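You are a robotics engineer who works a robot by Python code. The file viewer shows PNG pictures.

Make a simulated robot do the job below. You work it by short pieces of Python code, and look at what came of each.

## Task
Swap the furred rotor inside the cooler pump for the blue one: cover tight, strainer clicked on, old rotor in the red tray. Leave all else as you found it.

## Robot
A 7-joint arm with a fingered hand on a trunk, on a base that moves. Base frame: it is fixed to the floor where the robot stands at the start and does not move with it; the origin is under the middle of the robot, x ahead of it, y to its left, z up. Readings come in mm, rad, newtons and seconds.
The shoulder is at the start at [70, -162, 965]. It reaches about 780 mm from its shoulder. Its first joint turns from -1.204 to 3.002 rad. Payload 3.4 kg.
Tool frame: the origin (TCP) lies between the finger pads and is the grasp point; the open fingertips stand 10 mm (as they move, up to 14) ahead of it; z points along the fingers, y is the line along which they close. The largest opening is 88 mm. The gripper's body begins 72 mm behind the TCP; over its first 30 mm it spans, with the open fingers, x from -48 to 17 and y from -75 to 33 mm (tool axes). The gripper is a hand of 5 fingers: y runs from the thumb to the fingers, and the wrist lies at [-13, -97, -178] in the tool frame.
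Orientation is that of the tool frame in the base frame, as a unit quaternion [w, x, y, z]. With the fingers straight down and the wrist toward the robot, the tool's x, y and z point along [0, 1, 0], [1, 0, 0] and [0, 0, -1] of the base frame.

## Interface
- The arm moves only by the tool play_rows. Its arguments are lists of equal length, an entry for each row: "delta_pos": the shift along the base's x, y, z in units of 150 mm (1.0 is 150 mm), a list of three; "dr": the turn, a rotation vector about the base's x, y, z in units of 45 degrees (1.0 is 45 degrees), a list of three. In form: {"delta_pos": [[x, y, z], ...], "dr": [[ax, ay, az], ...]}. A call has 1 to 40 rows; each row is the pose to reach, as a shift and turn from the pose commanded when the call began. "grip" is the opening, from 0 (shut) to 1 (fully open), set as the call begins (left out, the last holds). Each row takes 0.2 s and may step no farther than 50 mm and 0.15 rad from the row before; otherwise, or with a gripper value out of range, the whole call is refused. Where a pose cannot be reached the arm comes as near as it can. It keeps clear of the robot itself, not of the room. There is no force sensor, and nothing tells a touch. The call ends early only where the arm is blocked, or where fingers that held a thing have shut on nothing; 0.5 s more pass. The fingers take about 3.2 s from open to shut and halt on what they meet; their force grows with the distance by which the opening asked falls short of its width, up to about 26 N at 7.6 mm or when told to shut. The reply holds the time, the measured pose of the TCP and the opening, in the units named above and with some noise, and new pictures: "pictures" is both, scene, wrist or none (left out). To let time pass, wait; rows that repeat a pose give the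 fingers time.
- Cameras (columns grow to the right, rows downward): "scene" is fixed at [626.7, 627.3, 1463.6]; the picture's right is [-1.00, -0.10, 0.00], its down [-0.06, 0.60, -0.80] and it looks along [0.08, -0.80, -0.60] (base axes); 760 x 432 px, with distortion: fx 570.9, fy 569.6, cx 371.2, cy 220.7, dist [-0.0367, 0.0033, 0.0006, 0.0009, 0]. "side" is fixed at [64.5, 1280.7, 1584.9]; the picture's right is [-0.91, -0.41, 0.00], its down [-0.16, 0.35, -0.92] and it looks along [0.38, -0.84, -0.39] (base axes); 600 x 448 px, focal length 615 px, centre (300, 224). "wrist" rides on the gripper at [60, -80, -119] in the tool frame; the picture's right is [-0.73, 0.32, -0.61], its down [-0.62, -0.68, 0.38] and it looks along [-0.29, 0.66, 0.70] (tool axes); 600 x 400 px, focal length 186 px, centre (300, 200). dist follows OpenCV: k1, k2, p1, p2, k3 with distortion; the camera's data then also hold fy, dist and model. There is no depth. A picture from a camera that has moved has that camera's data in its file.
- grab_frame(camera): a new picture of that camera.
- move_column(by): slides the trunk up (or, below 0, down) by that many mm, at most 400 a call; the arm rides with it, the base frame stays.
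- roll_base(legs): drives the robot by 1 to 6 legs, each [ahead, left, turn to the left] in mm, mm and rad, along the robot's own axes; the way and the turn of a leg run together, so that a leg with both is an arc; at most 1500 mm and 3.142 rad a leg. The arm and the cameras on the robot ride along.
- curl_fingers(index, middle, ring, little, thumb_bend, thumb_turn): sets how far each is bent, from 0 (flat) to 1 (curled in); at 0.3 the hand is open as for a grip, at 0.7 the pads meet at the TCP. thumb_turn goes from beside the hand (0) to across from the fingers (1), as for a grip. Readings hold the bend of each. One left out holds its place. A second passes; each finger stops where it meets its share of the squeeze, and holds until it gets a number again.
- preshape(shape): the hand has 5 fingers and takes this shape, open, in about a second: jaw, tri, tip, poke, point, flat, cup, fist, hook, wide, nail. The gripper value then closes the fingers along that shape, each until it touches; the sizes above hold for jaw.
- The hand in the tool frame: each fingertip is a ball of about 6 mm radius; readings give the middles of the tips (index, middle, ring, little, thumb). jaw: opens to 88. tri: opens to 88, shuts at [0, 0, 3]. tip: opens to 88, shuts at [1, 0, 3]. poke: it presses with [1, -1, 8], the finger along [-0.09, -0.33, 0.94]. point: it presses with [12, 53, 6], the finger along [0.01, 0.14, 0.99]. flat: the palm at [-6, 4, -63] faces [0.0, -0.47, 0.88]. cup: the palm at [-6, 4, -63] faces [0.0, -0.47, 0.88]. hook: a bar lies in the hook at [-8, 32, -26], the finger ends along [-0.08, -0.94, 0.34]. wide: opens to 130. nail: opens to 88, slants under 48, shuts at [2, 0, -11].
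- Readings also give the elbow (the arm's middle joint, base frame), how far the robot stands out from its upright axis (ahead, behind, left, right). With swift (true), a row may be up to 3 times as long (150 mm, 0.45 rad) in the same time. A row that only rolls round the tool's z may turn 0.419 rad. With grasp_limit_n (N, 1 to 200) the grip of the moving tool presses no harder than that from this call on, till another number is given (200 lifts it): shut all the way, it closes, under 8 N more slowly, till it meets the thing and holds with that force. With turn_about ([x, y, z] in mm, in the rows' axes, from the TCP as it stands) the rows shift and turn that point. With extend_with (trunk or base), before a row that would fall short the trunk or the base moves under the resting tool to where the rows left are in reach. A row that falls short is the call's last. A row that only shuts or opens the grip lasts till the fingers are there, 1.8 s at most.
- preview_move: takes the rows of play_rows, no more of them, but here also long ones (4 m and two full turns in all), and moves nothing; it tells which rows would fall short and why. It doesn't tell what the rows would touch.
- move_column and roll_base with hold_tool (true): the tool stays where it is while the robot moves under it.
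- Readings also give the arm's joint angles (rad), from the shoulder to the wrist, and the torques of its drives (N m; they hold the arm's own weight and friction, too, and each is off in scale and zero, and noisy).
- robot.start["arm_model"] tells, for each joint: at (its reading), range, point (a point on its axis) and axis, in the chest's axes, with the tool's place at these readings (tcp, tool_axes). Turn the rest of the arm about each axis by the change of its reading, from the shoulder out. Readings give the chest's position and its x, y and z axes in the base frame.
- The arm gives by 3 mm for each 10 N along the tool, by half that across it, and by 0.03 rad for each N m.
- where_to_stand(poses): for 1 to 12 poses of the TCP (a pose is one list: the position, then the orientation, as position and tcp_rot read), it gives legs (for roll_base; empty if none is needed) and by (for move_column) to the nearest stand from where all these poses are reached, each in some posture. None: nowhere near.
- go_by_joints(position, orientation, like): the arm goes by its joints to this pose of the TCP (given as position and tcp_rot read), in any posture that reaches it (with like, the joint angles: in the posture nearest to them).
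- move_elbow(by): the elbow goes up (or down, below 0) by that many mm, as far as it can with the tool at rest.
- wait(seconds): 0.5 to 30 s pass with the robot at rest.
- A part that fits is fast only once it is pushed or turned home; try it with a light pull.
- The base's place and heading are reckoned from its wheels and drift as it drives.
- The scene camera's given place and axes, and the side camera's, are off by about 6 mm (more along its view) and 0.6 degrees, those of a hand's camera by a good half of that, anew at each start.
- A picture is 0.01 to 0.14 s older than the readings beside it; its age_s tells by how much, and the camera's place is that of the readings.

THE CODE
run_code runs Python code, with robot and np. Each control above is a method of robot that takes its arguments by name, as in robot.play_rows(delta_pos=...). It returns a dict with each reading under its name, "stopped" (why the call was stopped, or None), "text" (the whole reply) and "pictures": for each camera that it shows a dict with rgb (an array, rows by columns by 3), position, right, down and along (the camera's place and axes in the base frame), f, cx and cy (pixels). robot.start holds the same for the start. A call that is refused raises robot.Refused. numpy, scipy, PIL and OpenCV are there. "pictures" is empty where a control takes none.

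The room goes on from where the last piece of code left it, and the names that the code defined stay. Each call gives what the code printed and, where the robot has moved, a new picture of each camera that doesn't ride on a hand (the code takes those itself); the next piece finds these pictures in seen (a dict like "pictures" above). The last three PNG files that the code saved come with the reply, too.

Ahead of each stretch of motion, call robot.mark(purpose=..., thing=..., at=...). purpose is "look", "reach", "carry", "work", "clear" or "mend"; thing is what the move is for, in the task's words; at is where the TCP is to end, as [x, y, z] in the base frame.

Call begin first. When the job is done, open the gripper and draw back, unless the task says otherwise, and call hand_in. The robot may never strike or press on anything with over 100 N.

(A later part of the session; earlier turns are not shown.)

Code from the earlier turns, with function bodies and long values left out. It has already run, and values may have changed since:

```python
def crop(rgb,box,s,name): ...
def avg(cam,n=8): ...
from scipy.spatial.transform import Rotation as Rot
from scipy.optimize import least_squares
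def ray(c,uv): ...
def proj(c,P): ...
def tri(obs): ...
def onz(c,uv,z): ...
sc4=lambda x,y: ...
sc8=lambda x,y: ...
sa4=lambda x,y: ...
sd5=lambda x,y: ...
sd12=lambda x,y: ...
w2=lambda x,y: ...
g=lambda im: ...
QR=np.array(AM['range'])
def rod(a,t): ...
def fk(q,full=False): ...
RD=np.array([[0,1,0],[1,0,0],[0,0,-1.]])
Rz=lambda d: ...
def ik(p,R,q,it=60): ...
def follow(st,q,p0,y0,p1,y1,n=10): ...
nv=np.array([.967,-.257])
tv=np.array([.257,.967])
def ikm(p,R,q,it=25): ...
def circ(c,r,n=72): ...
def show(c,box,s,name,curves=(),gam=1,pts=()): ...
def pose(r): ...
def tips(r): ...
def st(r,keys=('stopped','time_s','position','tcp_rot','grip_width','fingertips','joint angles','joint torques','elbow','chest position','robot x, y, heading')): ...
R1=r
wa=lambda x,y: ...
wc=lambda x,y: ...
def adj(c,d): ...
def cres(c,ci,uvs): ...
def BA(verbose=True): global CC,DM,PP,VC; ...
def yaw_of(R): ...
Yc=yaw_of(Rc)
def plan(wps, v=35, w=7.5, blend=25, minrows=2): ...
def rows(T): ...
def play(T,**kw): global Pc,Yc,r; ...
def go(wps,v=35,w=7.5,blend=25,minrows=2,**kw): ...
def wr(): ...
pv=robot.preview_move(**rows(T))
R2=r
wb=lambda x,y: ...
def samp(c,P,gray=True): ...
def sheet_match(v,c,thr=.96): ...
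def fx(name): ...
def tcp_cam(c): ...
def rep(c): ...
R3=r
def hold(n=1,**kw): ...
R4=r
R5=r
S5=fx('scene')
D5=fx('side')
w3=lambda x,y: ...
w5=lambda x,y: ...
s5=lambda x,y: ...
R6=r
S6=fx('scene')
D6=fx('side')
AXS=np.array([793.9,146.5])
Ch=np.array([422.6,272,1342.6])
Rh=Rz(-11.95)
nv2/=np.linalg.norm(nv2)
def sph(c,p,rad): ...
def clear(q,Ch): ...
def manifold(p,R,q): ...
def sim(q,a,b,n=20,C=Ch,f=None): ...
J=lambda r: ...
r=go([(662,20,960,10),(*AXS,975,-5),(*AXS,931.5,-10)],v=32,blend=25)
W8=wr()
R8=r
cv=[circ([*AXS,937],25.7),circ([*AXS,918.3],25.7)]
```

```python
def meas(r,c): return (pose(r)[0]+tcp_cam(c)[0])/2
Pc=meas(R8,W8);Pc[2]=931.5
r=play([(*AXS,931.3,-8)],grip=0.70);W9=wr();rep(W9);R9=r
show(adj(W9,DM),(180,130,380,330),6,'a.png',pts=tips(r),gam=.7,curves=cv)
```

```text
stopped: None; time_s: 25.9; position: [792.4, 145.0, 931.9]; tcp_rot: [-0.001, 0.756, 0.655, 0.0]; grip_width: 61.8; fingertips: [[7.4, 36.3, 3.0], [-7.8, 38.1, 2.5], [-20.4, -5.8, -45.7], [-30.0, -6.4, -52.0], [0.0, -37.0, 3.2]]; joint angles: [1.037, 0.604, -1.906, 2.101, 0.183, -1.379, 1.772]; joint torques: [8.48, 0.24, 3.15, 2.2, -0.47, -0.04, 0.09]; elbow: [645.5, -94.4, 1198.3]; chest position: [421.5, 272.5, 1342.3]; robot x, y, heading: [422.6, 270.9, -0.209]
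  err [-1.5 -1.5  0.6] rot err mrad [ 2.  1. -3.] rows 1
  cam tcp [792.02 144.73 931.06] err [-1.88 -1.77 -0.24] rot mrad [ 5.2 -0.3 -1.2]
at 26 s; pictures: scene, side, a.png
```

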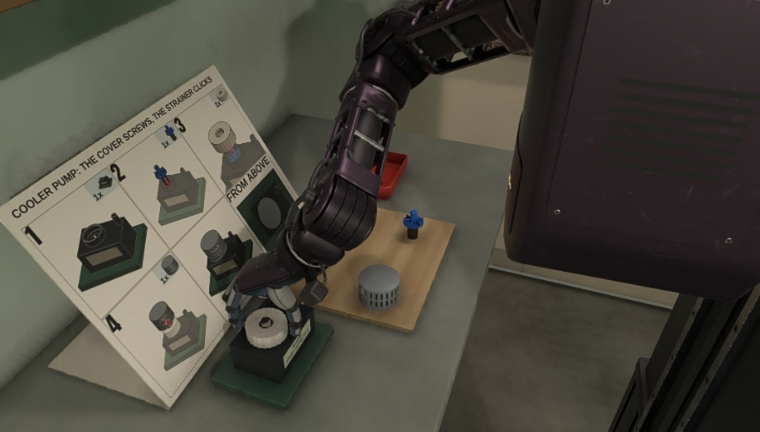

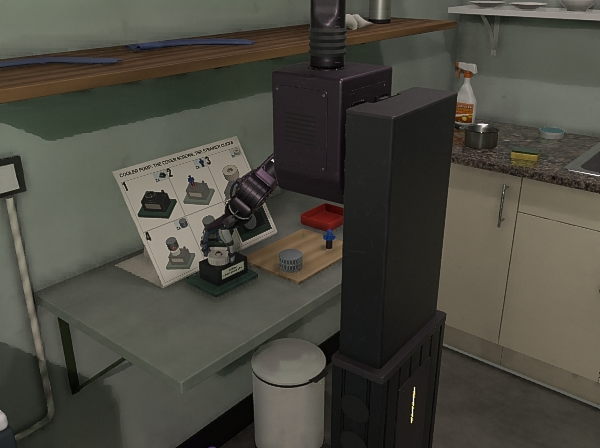

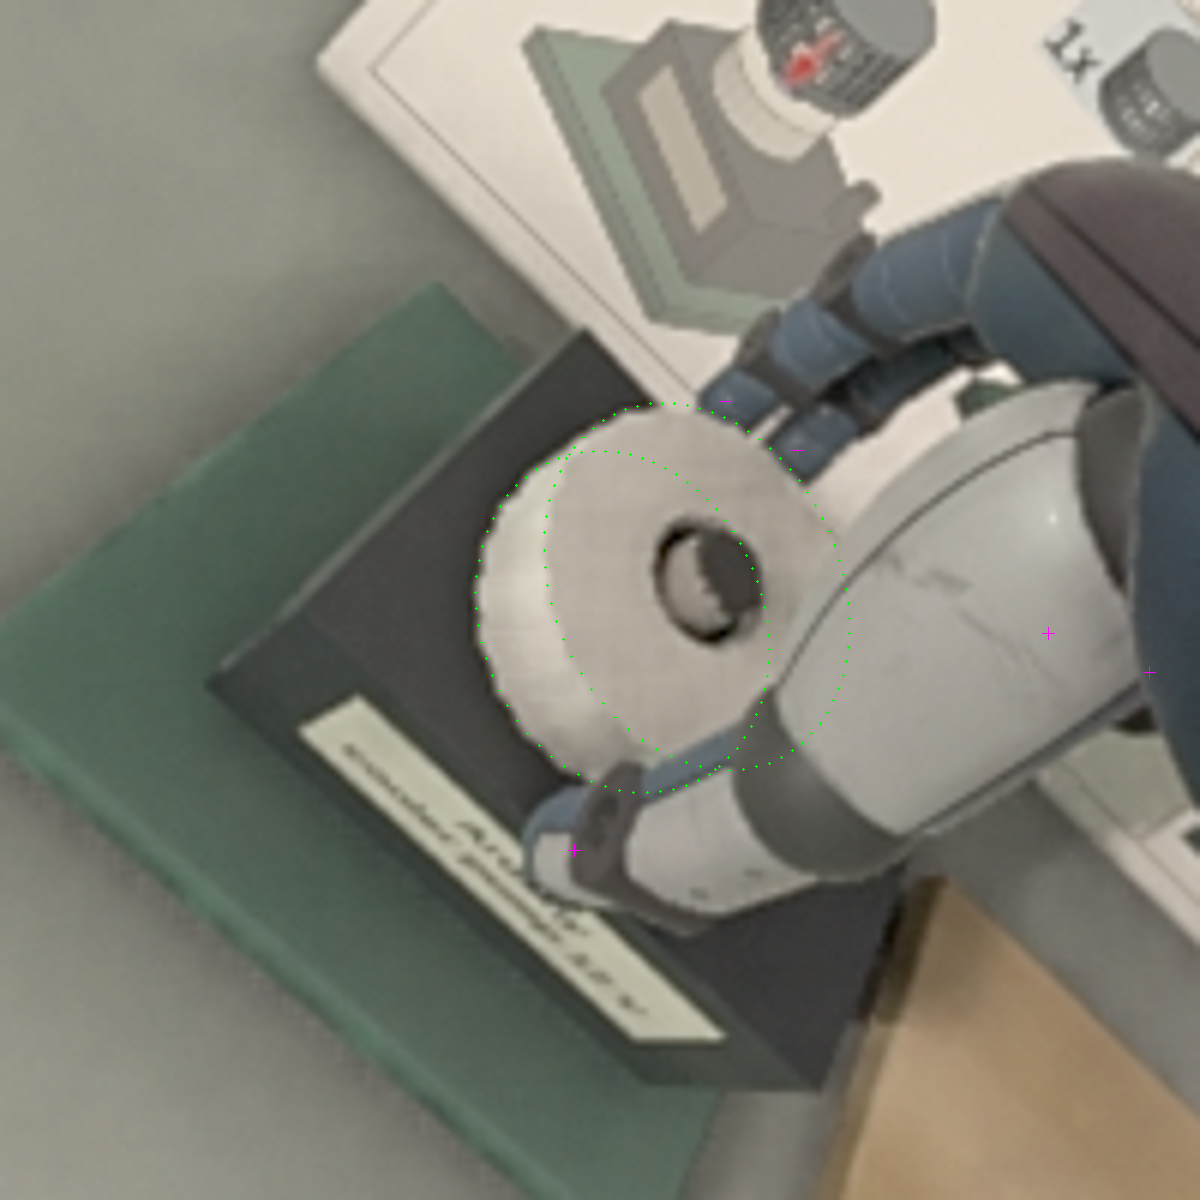

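```python
def lower(q,y,by,C=Ch):
    e=clear(q,C)[1];M=manifold(Rh.T@(np.r_[AXS,932]-C),Rh.T@Rz(y)@RD,q);return min(M,key=lambda x:abs(clear(x,C)[1][2]-(e[2]+by)))
def sweep(q,a,b,C=Ch):
    ys=np.linspace(a,b,int(abs(b-a)/2.5)+1);cs=[];mx=0
    for y in ys:
        q2,ok=ik(Rh.T@(np.r_[AXS,932]-C),Rh.T@Rz(y)@RD,q);mx=max(mx,np.abs(q2-q).max());q=q2;cs.append(clear(q,C)[0])
    print(f'   {a}->{b}: min clear {min(cs):.0f} at {ys[np.argmin(cs)]:.0f}, end',q.round(2),ok,'elbow z',clear(q,C)[1][2].round(),'max step',round(mx,2));return q
for y1,by in((20,-40),(20,-70),(35,-50),(35,-90),(50,-50),(50,-90)):
    print(y1,by);q=sweep(J(R9),-8,y1);q=lower(q,y1,by);q=sweep(q,y1,172);q=sweep(q,172,-8);q=sweep(q,-8,172)
```

```text
20 -40
   -8->20: min clear 88 at 20, end [ 1.18  0.69 -2.04  2.08  0.19 -0.92  1.43] True elbow z 1235.0 max step 0.04
   20->172: min clear -7 at 81, end [ 1.53  0.07 -2.49  1.26 -0.66  1.15  0.62] True elbow z 1307.0 max step 1.04
   172->-8: min clear -7 at 80, end [ 1.29  0.49 -2.22  2.1   0.24 -1.32  2.05] True elbow z 1248.0 max step 0.04
   -8->172: min clear -7 at 80, end [ 1.52  0.07 -2.49  1.26 -0.67  1.15  0.62] True elbow z 1306.0 max step 0.04
20 -70
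   -8->20: min clear 88 at 20, end [ 1.18  0.69 -2.04  2.08  0.19 -0.92  1.43] True elbow z 1235.0 max step 0.04
   20->172: min clear 49 at 76, end [ 1.32  0.24 -2.05  1.26  2.04 -1.38 -2.32] True elbow z 1256.0 max step 0.14
   172->-8: min clear -7 at 4, end [ 1.53  0.36 -2.54  2.14  2.83  1.21 -0.44] False elbow z 1308.0 max step 0.89
   -8->172: min clear -9 at -3, end [ 1.49  0.11 -2.41  1.26  2.39 -1.19 -2.47] True elbow z 1298.0 max step 0.35
35 -50
   -8->35: min clear 64 at 35, end [ 1.28  0.7  -2.14  2.03  0.24 -0.66  1.24] True elbow z 1258.0 max step 0.04
   35->172: min clear -6 at 73, end [ 1.32  0.24 -2.05  1.26  2.04 -1.38 -2.32] True elbow z 1256.0 max step 0.74
   172->-8: min clear -7 at 4, end [ 1.53  0.36 -2.54  2.14  2.83  1.21 -0.44] False elbow z 1308.0 max step 0.89
   -8->172: min clear -9 at -3, end [ 1.49  0.11 -2.41  1.26  2.39 -1.19 -2.47] True elbow z 1298.0 max step 0.35
35 -90
   -8->35: min clear 64 at 35, end [ 1.28  0.7  -2.14  2.03  0.24 -0.66  1.24] True elbow z 1258.0 max step 0.04
   35->172: min clear 61 at 172, end [ 1.32  0.24 -2.05  1.26  2.04 -1.38 -2.32] True elbow z 1256.0 max step 0.09
   172->-8: min clear -7 at 4, end [ 1.53  0.36 -2.54  2.14  2.83  1.21 -0.44] False elbow z 1308.0 max step 0.89
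   -8->172: min clear -9 at -3, end [ 1.49  0.11 -2.41  1.26  2.39 -1.19 -2.47] True elbow z 1298.0 max step 0.35
50 -50
   -8->50: min clear 34 at 50, end [ 1.41  0.65 -2.29  1.95  0.31 -0.4   1.07] True elbow z 1284.0 max step 0.04
   50->172: min clear -6 at 73, end [ 1.32  0.24 -2.05  1.26  2.04 -1.38 -2.32] True elbow z 1256.0 max step 0.47
   172->-8: min clear -7 at 4, end [ 1.53  0.36 -2.54  2.14  2.83  1.21 -0.44] False elbow z 1308.0 max step 0.89
   -8->172: min clear -9 at -3, end [ 1.49  0.11 -2.41  1.26  2.39 -1.19 -2.47] True elbow z 1298.0 max step 0.35
50 -90
   -8->50: min clear 34 at 50, end [ 1.41  0.65 -2.29  1.95  0.31 -0.4   1.07] True elbow z 1284.0 max step 0.04
   50->172: min clear 61 at 172, end [ 1.32  0.24 -2.05  1.26  2.04 -1.38 -2.32] True elbow z 1256.0 max step 0.09
   172->-8: min clear -7 at 4, end [ 1.53  0.36 -2.54  2.14  2.83  1.21 -0.44] False elbow z 1308.0 max step 0.89
   -8->172: min clear -9 at -3, end [ 1.49  0.11 -2.41  1.26  2.39 -1.19 -2.47] True elbow z 1298.0 max step 0.35
at 26 s; pictures: none, as the robot has not moved
```

```python
def run_to(q,a,sg,C,lim):
    y=a;cs=[];mx=0
    while sg*(lim-y)>0:
        q2,ok=ik(Rh.T@(np.r_[AXS,933]-C),Rh.T@Rz(y+sg*2.5)@RD,q)
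        if not ok:break
        mx=max(mx,np.abs(q2-q).max());q=q2;y+=sg*2.5;cs.append(clear(q,C)[0])
    return q,y,min(cs+[999]),mx
for dn,dt,zc in [(0,0,1260),(0,0,1220),(-40,0,1342),(-60,0,1342),(-80,0,1342),(-50,40,1342),(-70,40,1342),(-60,80,1342),(-60,0,1290),(-60,50,1290),(-80,50,1290)]:
    C=np.r_[Ch[:2]+nv*dn+tv*dt,zc];q=J(R9)
    for s in np.linspace(0,1,10):q,ok=ik(Rh.T@(np.r_[AXS,932]-(Ch*(1-s)+C*s)),Rh.T@Rz(-8)@RD,q)
    y=-8;out=f'{dn},{dt},{zc} {ok}:'
    for sg,lim in((1,330),(-1,-60),(1,330)):
        q,y,c,mx=run_to(q,y,sg,C,lim);out+=f' to {y} c{c:.0f} st{mx:.2f} j6 {q[5]:.2f};'
    m2=ikm(Rh.T@(np.array([700,-305,915])-C),Rh.T@Rz(-50)@RD,J(R6),60)
    print(out,'tray',round(m2[1],2),m2[0][3].round(2))
```

```text
0,0,1260 True: to 244.5 c9 st0.45 j6 -1.36; to -55.5 c7 st0.40 j6 -1.38; to 244.5 c-4 st0.45 j6 -1.36; tray 0.74 1.73
0,0,1220 True: to 239.5 c17 st0.34 j6 -1.37; to -60.5 c11 st0.32 j6 -1.38; to 239.5 c-7 st0.34 j6 -1.37; tray 0.65 1.8
-40,0,1342 True: to 332.0 c-4 st0.19 j6 1.21; to -60.5 c3 st0.07 j6 -1.38; to 332.0 c-4 st0.04 j6 1.21; tray 0.69 1.37
-60,0,1342 True: to 172.0 c10 st0.28 j6 1.38; to -60.5 c13 st0.07 j6 -1.38; to 172.0 c4 st0.05 j6 1.38; tray 0.68 1.29
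-80,0,1342 True: to 152.0 c25 st0.23 j6 1.38; to -60.5 c26 st0.06 j6 -1.38; to 152.0 c18 st0.12 j6 1.38; tray 0.67 1.2
-50,40,1342 True: to 332.0 c-0 st0.32 j6 1.18; to -60.5 c6 st0.07 j6 -1.38; to 332.0 c0 st0.04 j6 1.18; tray 0.65 1.16
-70,40,1342 True: to 169.5 c24 st0.21 j6 1.38; to -60.5 c26 st0.07 j6 -1.38; to 169.5 c15 st0.05 j6 1.38; tray 0.64 1.06
-60,80,1342 True: to 332.0 c2 st0.23 j6 1.14; to -60.5 c18 st0.06 j6 -1.38; to 332.0 c2 st0.04 j6 1.14; tray -0.13 0.87
-60,0,1290 True: to 177.0 c23 st0.60 j6 -1.38; to 67.0 c22 st0.04 j6 -0.13; to 177.0 c24 st0.05 j6 -1.38; tray 0.72 1.45
-60,50,1290 True: to 204.5 c30 st0.61 j6 -1.37; to -60.5 c27 st0.63 j6 -1.38; to 204.5 c14 st0.63 j6 -1.37; tray 0.71 1.24
-80,50,1290 True: to 162.0 c52 st0.61 j6 -1.38; to -60.5 c42 st0.65 j6 -1.38; to 162.0 c31 st0.60 j6 -1.38; tray 0.69 1.14
at 26 s; pictures: none, as the robot has not moved
```

```python
robot.mark(purpose='reach',thing='cover',at=[*AXS,931])
r=robot.roll_base(legs=[[-83,44,0]],hold_tool=True);st(r);R10=r;W10=wr();rep(W10)
show(adj(W10,DM),(180,130,380,330),6,'a.png',pts=tips(r),gam=.7,curves=cv)
S10=fx('scene');show(S10,(190,250,420,380),6,'b.png',pts=tips(r),gam=.7,curves=cv)
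```

```text
stopped: None; time_s: 28.4; position: [795.8, 141.8, 931.5]; tcp_rot: [-0.002, 0.757, 0.654, 0.002]; grip_width: 61.9; fingertips: [[6.4, 36.6, 3.8], [-7.8, 38.1, 2.5], [-20.4, -5.8, -45.7], [-30.0, -6.4, -52.0], [0.4, -38.6, 2.3]]; joint angles: [1.138, 0.677, -1.866, 1.864, 0.33, -1.075, 1.611]; joint torques: [10.16, 0.37, 3.72, 1.48, -0.42, -0.03, 0.1]; elbow: [579.7, -58.3, 1226.4]; chest position: [354.5, 328.5, 1341.7]; robot x, y, heading: [351.7, 332.1, -0.211]
  cam tcp [796.02 143.11 932.11] err [ 2.12 -3.39  0.81] rot mrad [ 5.   0.6 -5.5]
at 28 s; pictures: scene, side, a.png, b.png
```

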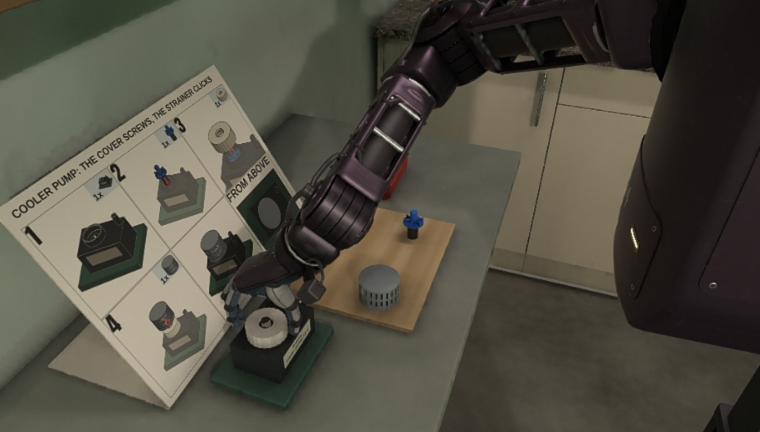

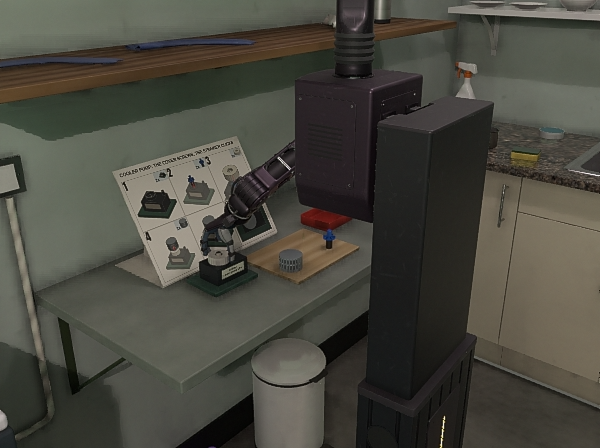

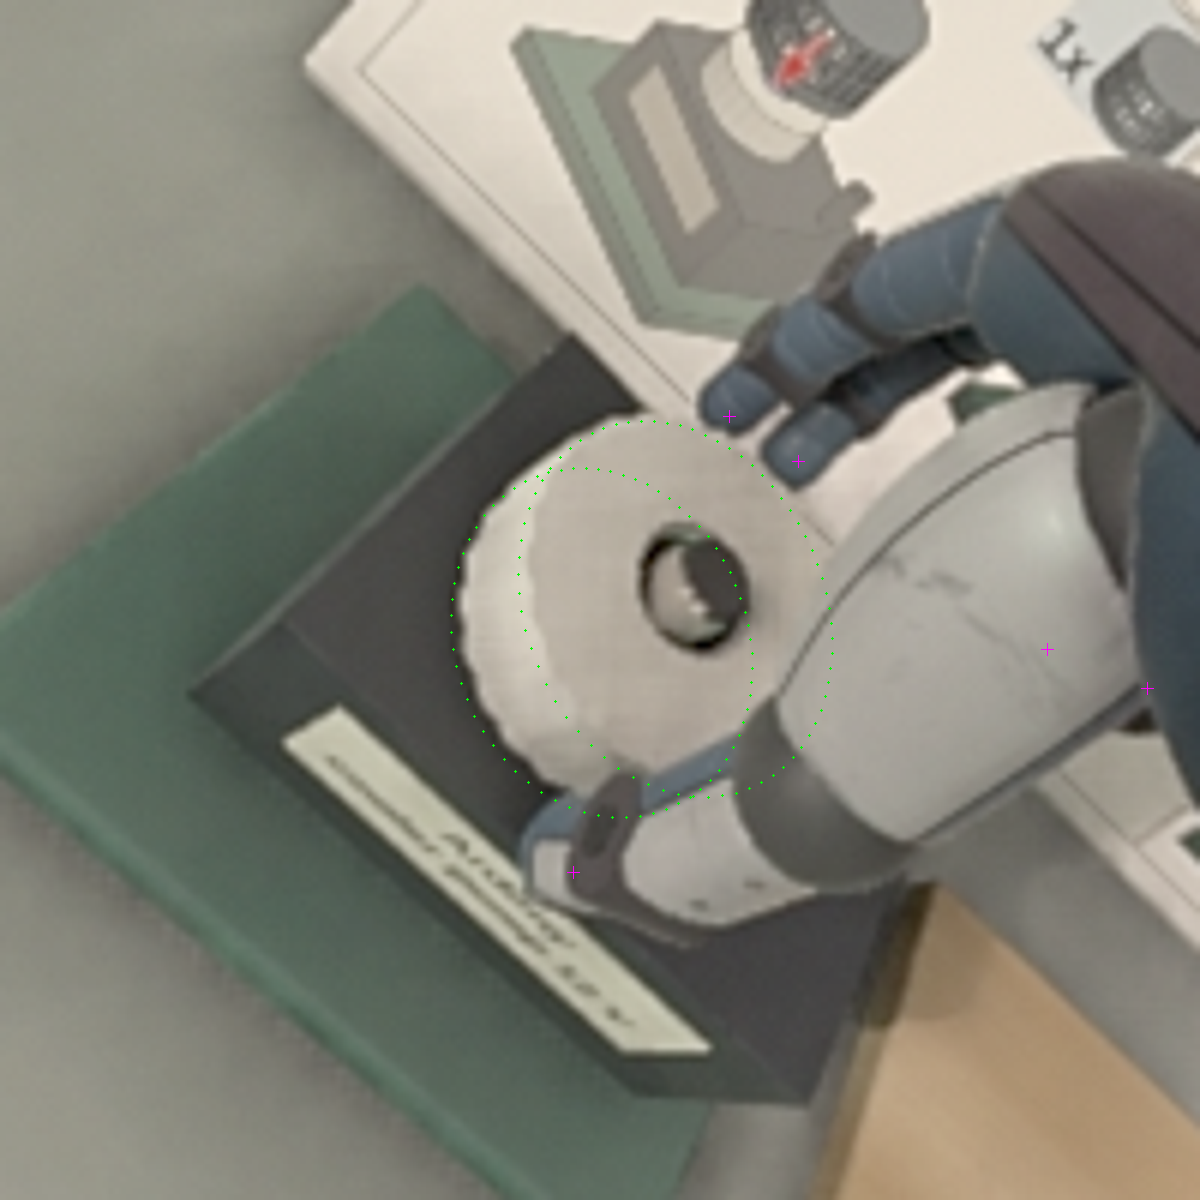

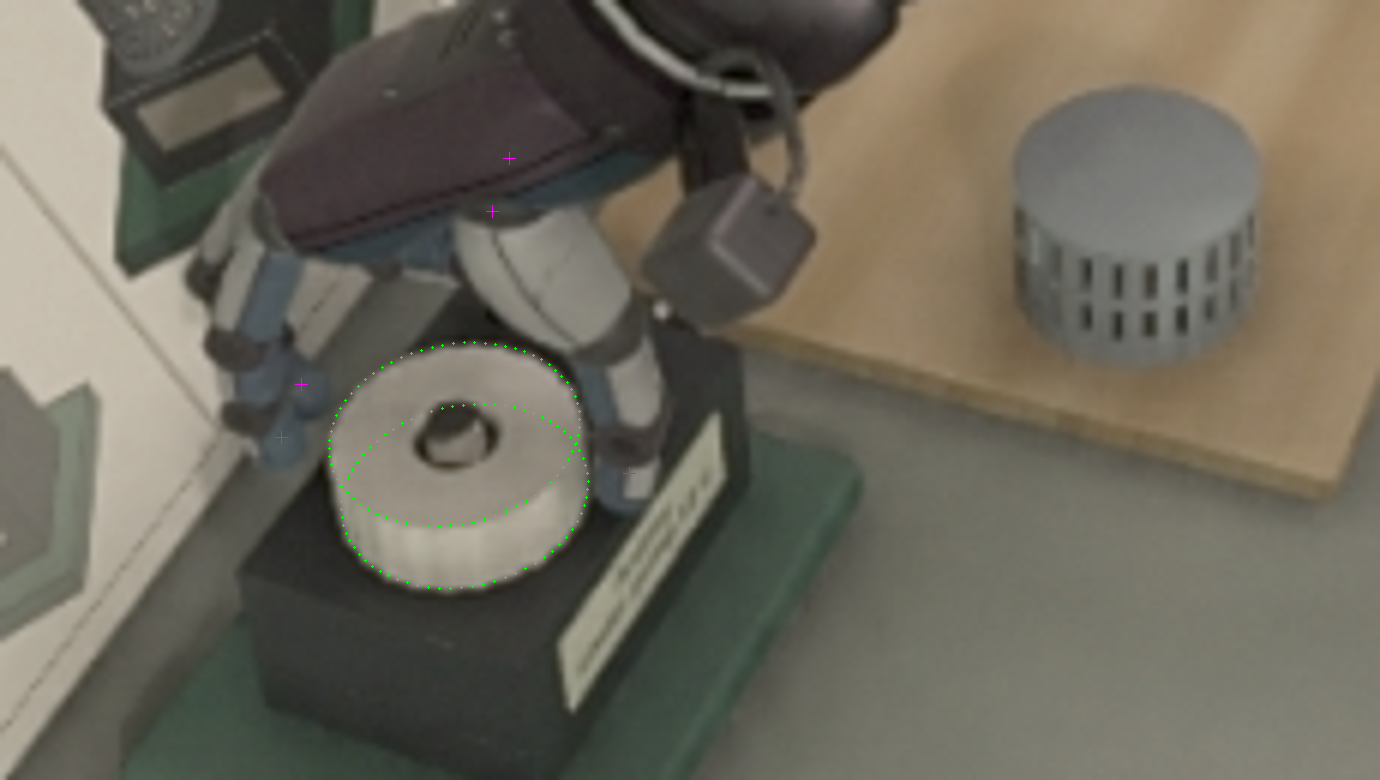

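```python
Ch=np.array([351.7,333.3,1342.2]);Rh=Rz(-12.05)
def simT(T,q=None,verbose=True):
    q=J(r) if q is None else q;a=np.r_[Pc,Yc];cs=[];oks=[];mg=9
    for b in np.array(T,float):
        for s in(.25,.5,.75,1):
            x=a*(1-s)+b*s;q,ok=ik(Rh.T@(x[:3]-Ch),Rh.T@Rz(x[3])@RD,q);cs.append(clear(q,Ch)[0]);oks.append(ok)
        a=b
    if verbose:print('sim: shelf clear',round(min(cs)),'ok',all(oks),'end q',q.round(2))
    return q
Pc=np.array([AXS[0]-2.3,AXS[1]-1.4,931.3]);Yc=-8.2
for y0 in(-30,-45):
  for y1 in (150,160):
    simT([(*AXS,931.3,y) for y in list(range(-10,y0-1,-5))]);simT([(*AXS,931.3,y) for y in list(range(-10,y0-1,-5))+list(range(y0,y1+1,5))])
r=go([(*AXS,931.3,-30)],w=12);W11=wr();rep(W11);R11=r
show(adj(W11,DM),(180,130,380,330),6,'a.png',pts=tips(r),gam=.7,curves=cv)
```

```text
sim: shelf clear 143 ok True end q [ 1.08  0.58 -1.79  1.83  0.37 -1.38  1.88]
sim: shelf clear 36 ok True end q [ 1.41  0.1  -2.54  0.74 -0.4   1.36  0.54]
sim: shelf clear 143 ok True end q [ 1.08  0.58 -1.79  1.83  0.37 -1.38  1.88]
sim: shelf clear 36 ok False end q [ 1.43  0.03 -2.54  0.73 -0.36  1.38  0.39]
sim: shelf clear 75 ok True end q [ 1.36  0.4  -2.16  1.77  0.64 -1.38  2.35]
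sim: shelf clear 43 ok True end q [ 1.38  0.13 -2.41  0.74 -0.53  1.38  0.58]
sim: shelf clear 75 ok True end q [ 1.36  0.4  -2.16  1.77  0.64 -1.38  2.35]
sim: shelf clear 43 ok False end q [ 1.43  0.03 -2.54  0.73 -0.37  1.38  0.39]
stopped: None; time_s: 29.5; position: [797.3, 143.5, 930.7]; tcp_rot: [-0.003, 0.865, 0.501, 0.001]; grip_width: 61.9; fingertips: [[6.4, 36.6, 3.8], [-7.8, 38.1, 2.5], [-20.4, -5.8, -45.7], [-30.0, -6.4, -52.0], [0.4, -38.6, 2.3]]; joint angles: [1.084, 0.576, -1.792, 1.826, 0.372, -1.377, 1.88]; joint torques: [10.39, 0.43, 3.93, 1.23, -0.38, -0.07, 0.08]; elbow: [592.6, -34.3, 1207.9]; chest position: [352.7, 329.6, 1343.0]; robot x, y, heading: [351.8, 332.0, -0.211]
  err [ 3.4 -3.  -0.6] rot err mrad [6. 1. 3.] rows 4
  cam tcp [797.29 143.73 929.53] err [ 3.39 -2.77 -1.77] rot mrad [ 8.6 -0.3  4. ]
at 29 s; pictures: scene, side, a.png
```

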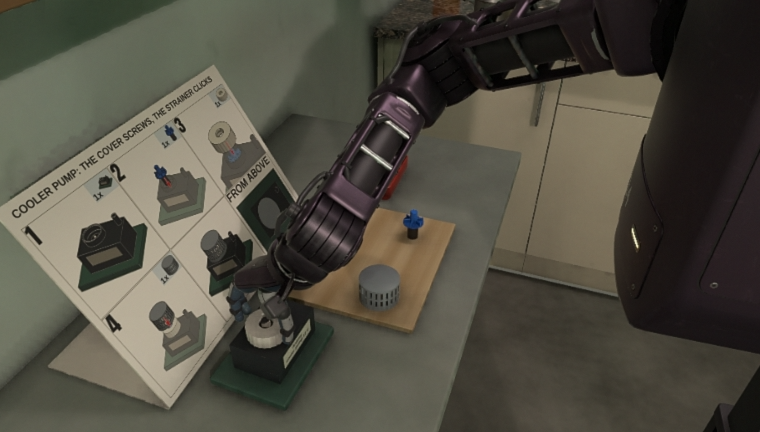

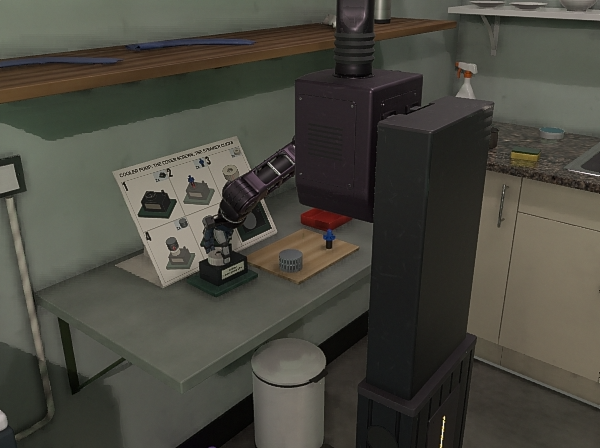

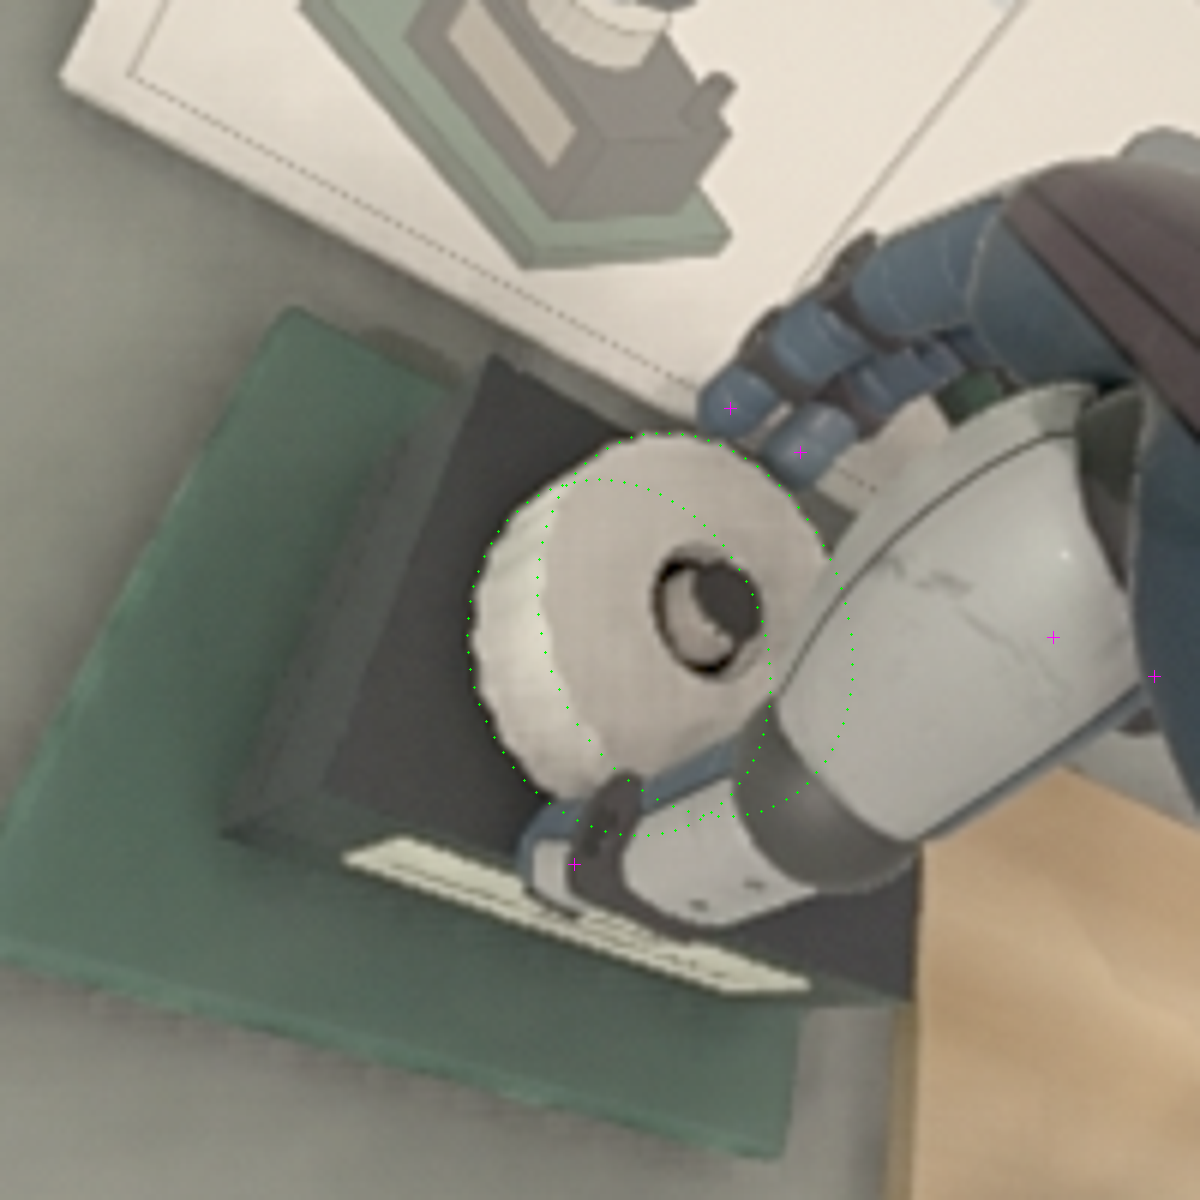

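```python
from scipy.ndimage import map_coordinates
def edges(c,cen,rad,angs,sign,rng=3,thr=8,chan=None):
    # subpixel edge points near a horizontal circle; sign=+1: brighter inside
    im=c['rgb'].astype(float);im=im.mean(2) if chan is None else im@np.array(chan,float);out=[]
    for a in np.radians(angs):
        d=np.array([np.cos(a),np.sin(a),0]);t=np.array([-d[1],d[0],0]);P=np.array(cen)+rad*d
        u=proj(c,P)[0];tt=proj(c,P+.1*t)[0]-u;n=np.array([tt[1],-tt[0]]);n/=np.linalg.norm(n)
        if n@(proj(c,P+.1*d)[0]-u)<0:n=-n
        s=np.arange(-rng,rng+.01,.1);f=lambda o:map_coordinates(im,[u[1]+(s+o)*n[1]-.5,u[0]+(s+o)*n[0]-.5],order=1)
        g=f(-.8)-f(.8);g=np.abs(g) if sign==0 else sign*g;i=g.argmax()
        if g[i]>thr and 2<i<len(s)-3:
            w=np.clip(g-.7*g[i],0,None)*(np.abs(s-s[i])<1.2);out.append(u+n*(w@s/w.sum()))
    return out
def fitc(items,xy,it=3,free_z=False,rng=3):
    # items: (cam,z,rad,angs,sign[,chan]); returns centre xy (and dz)
    x=np.r_[xy,0.]
    for k in range(it):
        E=[edges(i[0],[x[0],x[1],i[1]+x[2]],i[2],i[3],i[4],rng if k==0 else 2,chan=i[5] if len(i)>5 else None) for i in items]
        s=least_squares(lambda p:np.r_[np.concatenate([cres(i[0],np.array([p[0],p[1],i[1]+p[2],i[2]]),e) for i,e in zip(items,E) if e]),p[2]*(.01 if free_z else 50)],x,loss='soft_l1',f_scale=.3);x=s.x
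    return x.round(2),round(float(np.sqrt(np.mean(s.fun**2))),2),[len(e) for e in E]
def cover_fit(c,dz=0,xy=None,**k):
    y=yaw_of(tcp_cam(c)[1]);a=adj(c,DM);cam=y+143
    return fitc([(a,918.3+dz,25.4,cam+np.arange(-70,25,4),1),(a,937+dz,25.4,cam+np.arange(-160,-85,4),1),(a,937+dz,8.3,cam+np.arange(-90,90,10),-1)],AXS if xy is None else xy,**k)
for c in(W8,W9,W10,W11):print(cover_fit(c),cover_fit(c,free_z=True),tcp_cam(c)[0].round(1))
```

```text
(array([794.35, 146.72,  -0.  ]), 0.61, [24, 5, 18]) (array([796.02, 145.55,  -3.28]), 0.53, [24, 6, 18]) [797.  147.4 932.1]
(array([793.22, 146.48,  -0.  ]), 0.69, [24, 15, 18]) (array([ 7.9369e+02,  1.4627e+02, -7.4000e-01]), 0.65, [24, 16, 18]) [792.  144.7 931.1]
(array([795.66, 146.28,  -0.  ]), 0.71, [24, 14, 18]) (array([ 7.9567e+02,  1.4627e+02, -1.0000e-02]), 0.7, [24, 14, 18]) [796.  143.1 932.1]
(array([793.96, 146.11,  -0.  ]), 0.73, [24, 19, 17]) (array([795.29, 144.88,  -2.48]), 0.65, [24, 19, 18]) [797.3 143.7 929.5]
at 29 s; pictures: none, as the robot has not moved
```

```python
AXW=AXS.copy() # axis in the scene cameras' frame
AXS=np.array([794.6,146.3])
Pc=np.array([797.4,143.7,930.8]);Yc=-29.9
r=play([(*AXS,931.3,-29)],grip=0.66);rep(wr())
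r=hold(grip=0);W12=wr();rep(W12);R12=r;print(cover_fit(W12))
robot.mark(purpose='work',thing='cover',at=[*AXS,932.8])
T=plan([(*AXS,932.8,146)],w=10);simT(T)
r=play(T);W13=wr();rep(W13);R13=r;print(cover_fit(W13,1.5))
cv=[circ([*AXS,937],25.7),circ([*AXS,918.3],25.7)];cvw=[circ([*AXW,937],25.7),circ([*AXW,918.3],25.7)]
show(adj(W12,DM),(180,130,380,330),6,'a.png',gam=.7,curves=cv)
show(adj(W13,DM),(180,130,380,330),6,'b.png',gam=.7,curves=cv)
S13=fx('scene');show(S13,(200,270,340,410),8,'c.png',gam=.7,curves=cvw,pts=[PP[k] for k in ('ltl','ltr','outlet')])
```

```text
stopped: None; time_s: 30.1; position: [795.1, 146.6, 932.5]; tcp_rot: [-0.002, 0.864, 0.504, 0.001]; grip_width: 54.6; fingertips: [[7.9, 34.3, 3.1], [-6.7, 34.2, 2.7], [-21.0, -6.2, -46.9], [-30.0, -6.4, -52.0], [1.0, -31.3, 2.6]]; joint angles: [1.084, 0.576, -1.791, 1.838, 0.372, -1.384, 1.878]; joint torques: [10.95, 0.34, 3.61, 1.36, -0.53, 0.0, 0.05]; elbow: [592.6, -34.3, 1207.9]; chest position: [352.5, 329.5, 1343.0]; robot x, y, heading: [351.7, 332.1, -0.211]
  err [0.5 0.3 1.2] rot err mrad [ 4.  0. -9.] rows 1
  cam tcp [794.4  147.33 931.78] err [-0.2   1.03  0.48] rot mrad [ 8.8  0.5 -6.7]
stopped: None; time_s: 31.6; position: [794.6, 147.3, 931.5]; tcp_rot: [-0.002, 0.863, 0.505, 0.001]; grip_width: 37.9; fingertips: [[7.3, 26.4, 2.7], [-8.6, 26.6, 2.6], [-20.9, -5.9, -51.1], [-30.3, -7.6, -56.0], [-0.2, -30.8, 2.7]]; joint angles: [1.084, 0.578, -1.792, 1.838, 0.368, -1.382, 1.878]; joint torques: [10.72, 0.75, 3.52, 1.51, -0.29, -0.12, 0.07]; elbow: [592.6, -34.3, 1207.9]; chest position: [352.9, 329.3, 1343.0]; robot x, y, heading: [351.7, 332.1, -0.211]
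  err [0.  1.  0.2] rot err mrad [ 4.  0. -6.] rows 1
  cam tcp [795.45 146.36 930.02] err [ 0.85  0.06 -1.28] rot mrad [ 8.1  1.2 -6.4]
(array([793.94, 146.19,  -0.  ]), 0.71, [24, 19, 18])
sim: shelf clear 36 ok True end q [ 1.42  0.12 -2.54  0.77 -0.37  1.33  0.58]
stopped: None; time_s: 36.0; position: [792.1, 146.3, 933.0]; tcp_rot: [-0.005, -0.468, 0.884, 0.003]; grip_width: 35.4; fingertips: [[7.3, 26.4, 2.7], [-8.2, 25.7, 4.2], [-21.2, -3.9, -55.6], [-31.0, -4.9, -59.4], [-0.2, -30.8, 2.7]]; joint angles: [1.342, 0.211, -2.194, 0.799, -0.719, 1.396, 0.728]; joint torques: [15.27, 0.19, 2.23, -2.13, -0.03, -0.03, -0.02]; elbow: [667.2, 54.7, 1256.2]; chest position: [352.6, 330.0, 1342.6]; robot x, y, heading: [351.7, 332.0, -0.211]
  err [-2.5  0.   0.2] rot err mrad [ 1. 12. -4.] rows 20
  cam tcp [791.26 144.58 932.49] err [-3.34 -1.72 -0.31] rot mrad [-0.4 12.8 -4.4]
(array([792.85, 144.85,  -0.  ]), 0.71, [24, 13, 18])
at 36 s; pictures: scene, side, a.png, b.png, c.png
```

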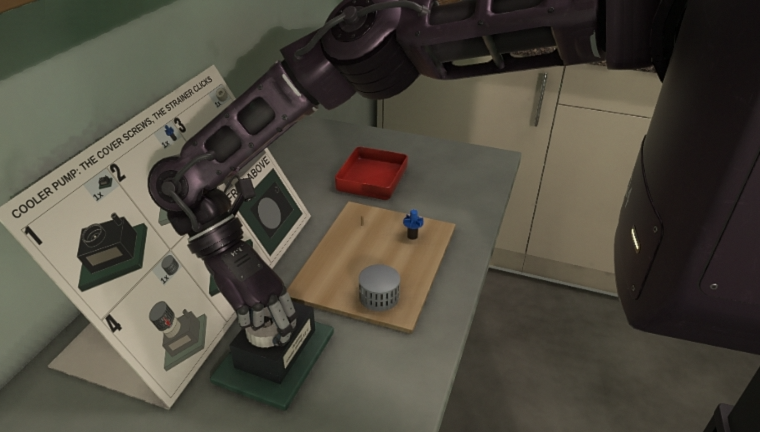

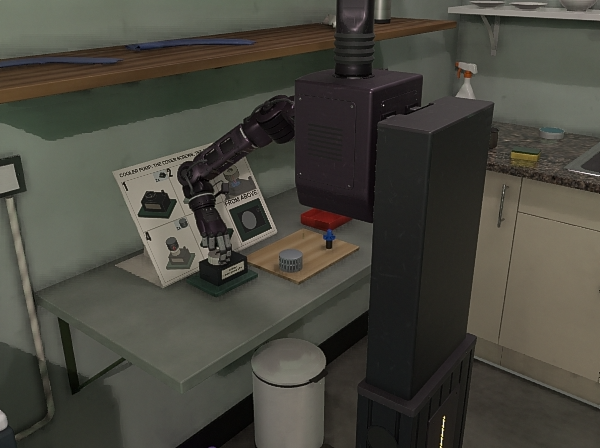

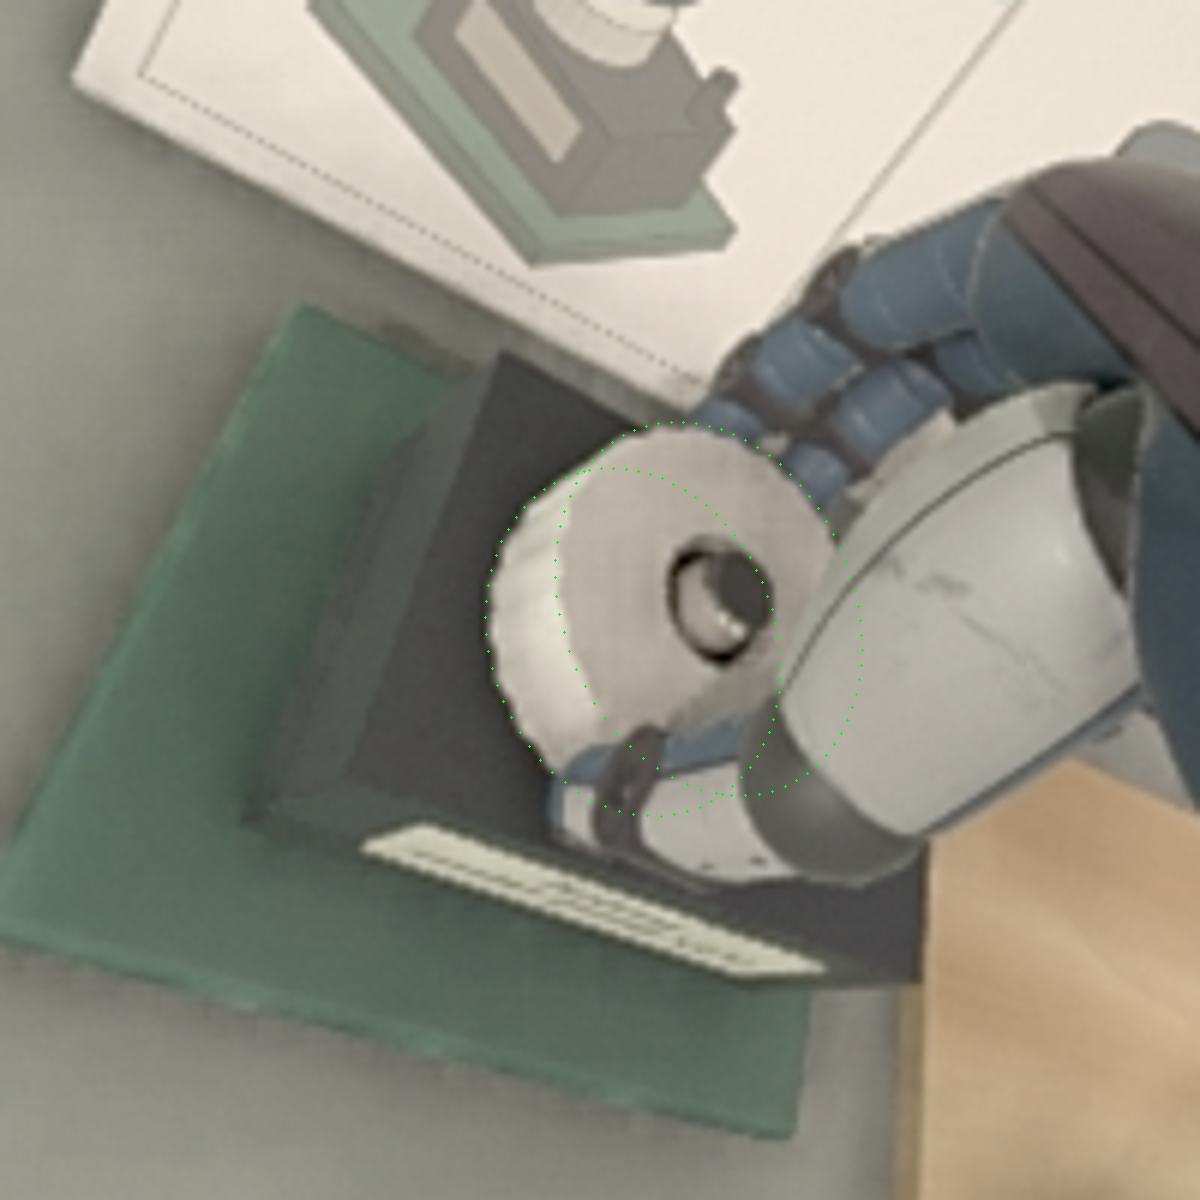

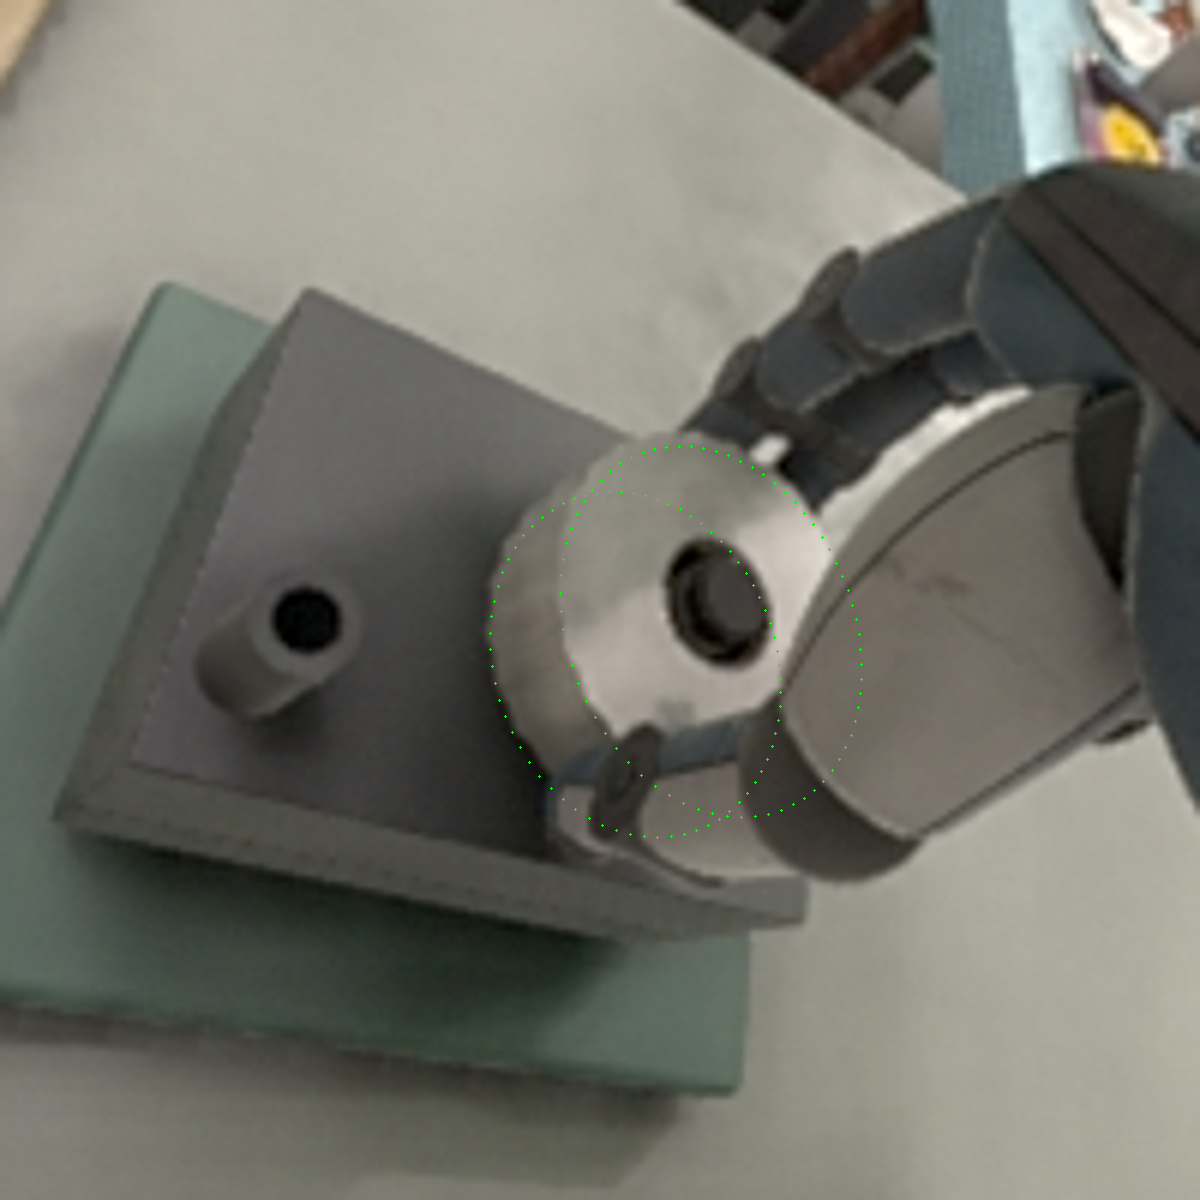

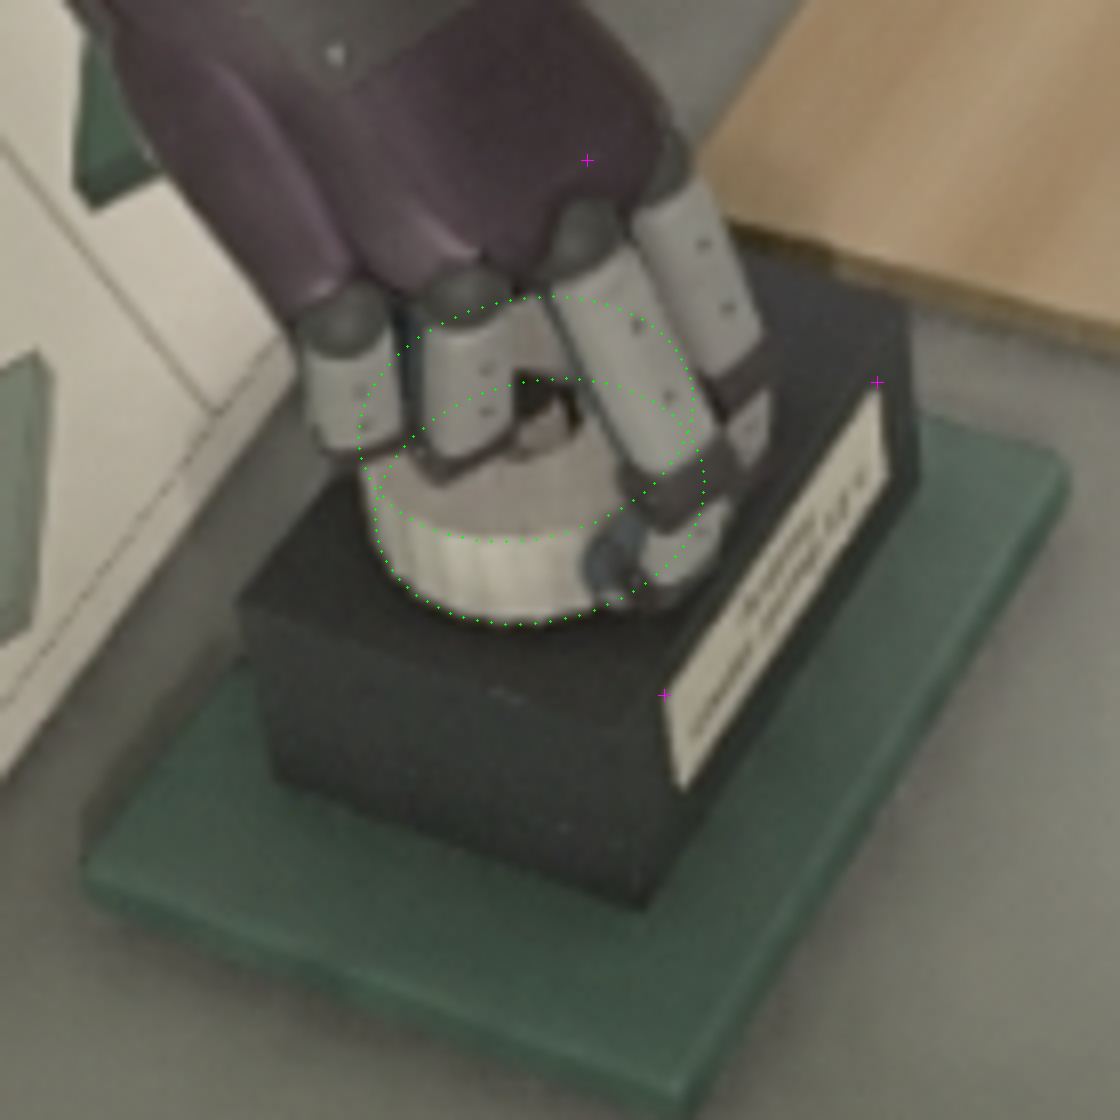

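```python
def cover_z(c,angs=np.arange(50,110,3),z=918.3,rad=25.6,sign=1,xy=None):
    xy=AXW if xy is None else xy
    for k in range(2):
        e=edges(c,[*xy,z],rad,angs,sign);z=least_squares(lambda p:cres(c,np.array([*xy,p[0],rad]),e),[z],loss='soft_l1',f_scale=.3).x[0]
    return round(z,2),len(e)
print([cover_z(c) for c in (S5,S6,S10,S13)])
D13=fx('side');print([cover_z(c,np.arange(60,110,3)) for c in (D5,D6,D13)])
```

```text
[(np.float64(917.55), 20), (np.float64(917.64), 20), (np.float64(917.61), 20), (np.float64(919.15), 20)]
[(np.float64(917.2), 17), (np.float64(917.51), 17), (np.float64(919.07), 17)]
at 36 s; pictures: none, as the robot has not moved
```

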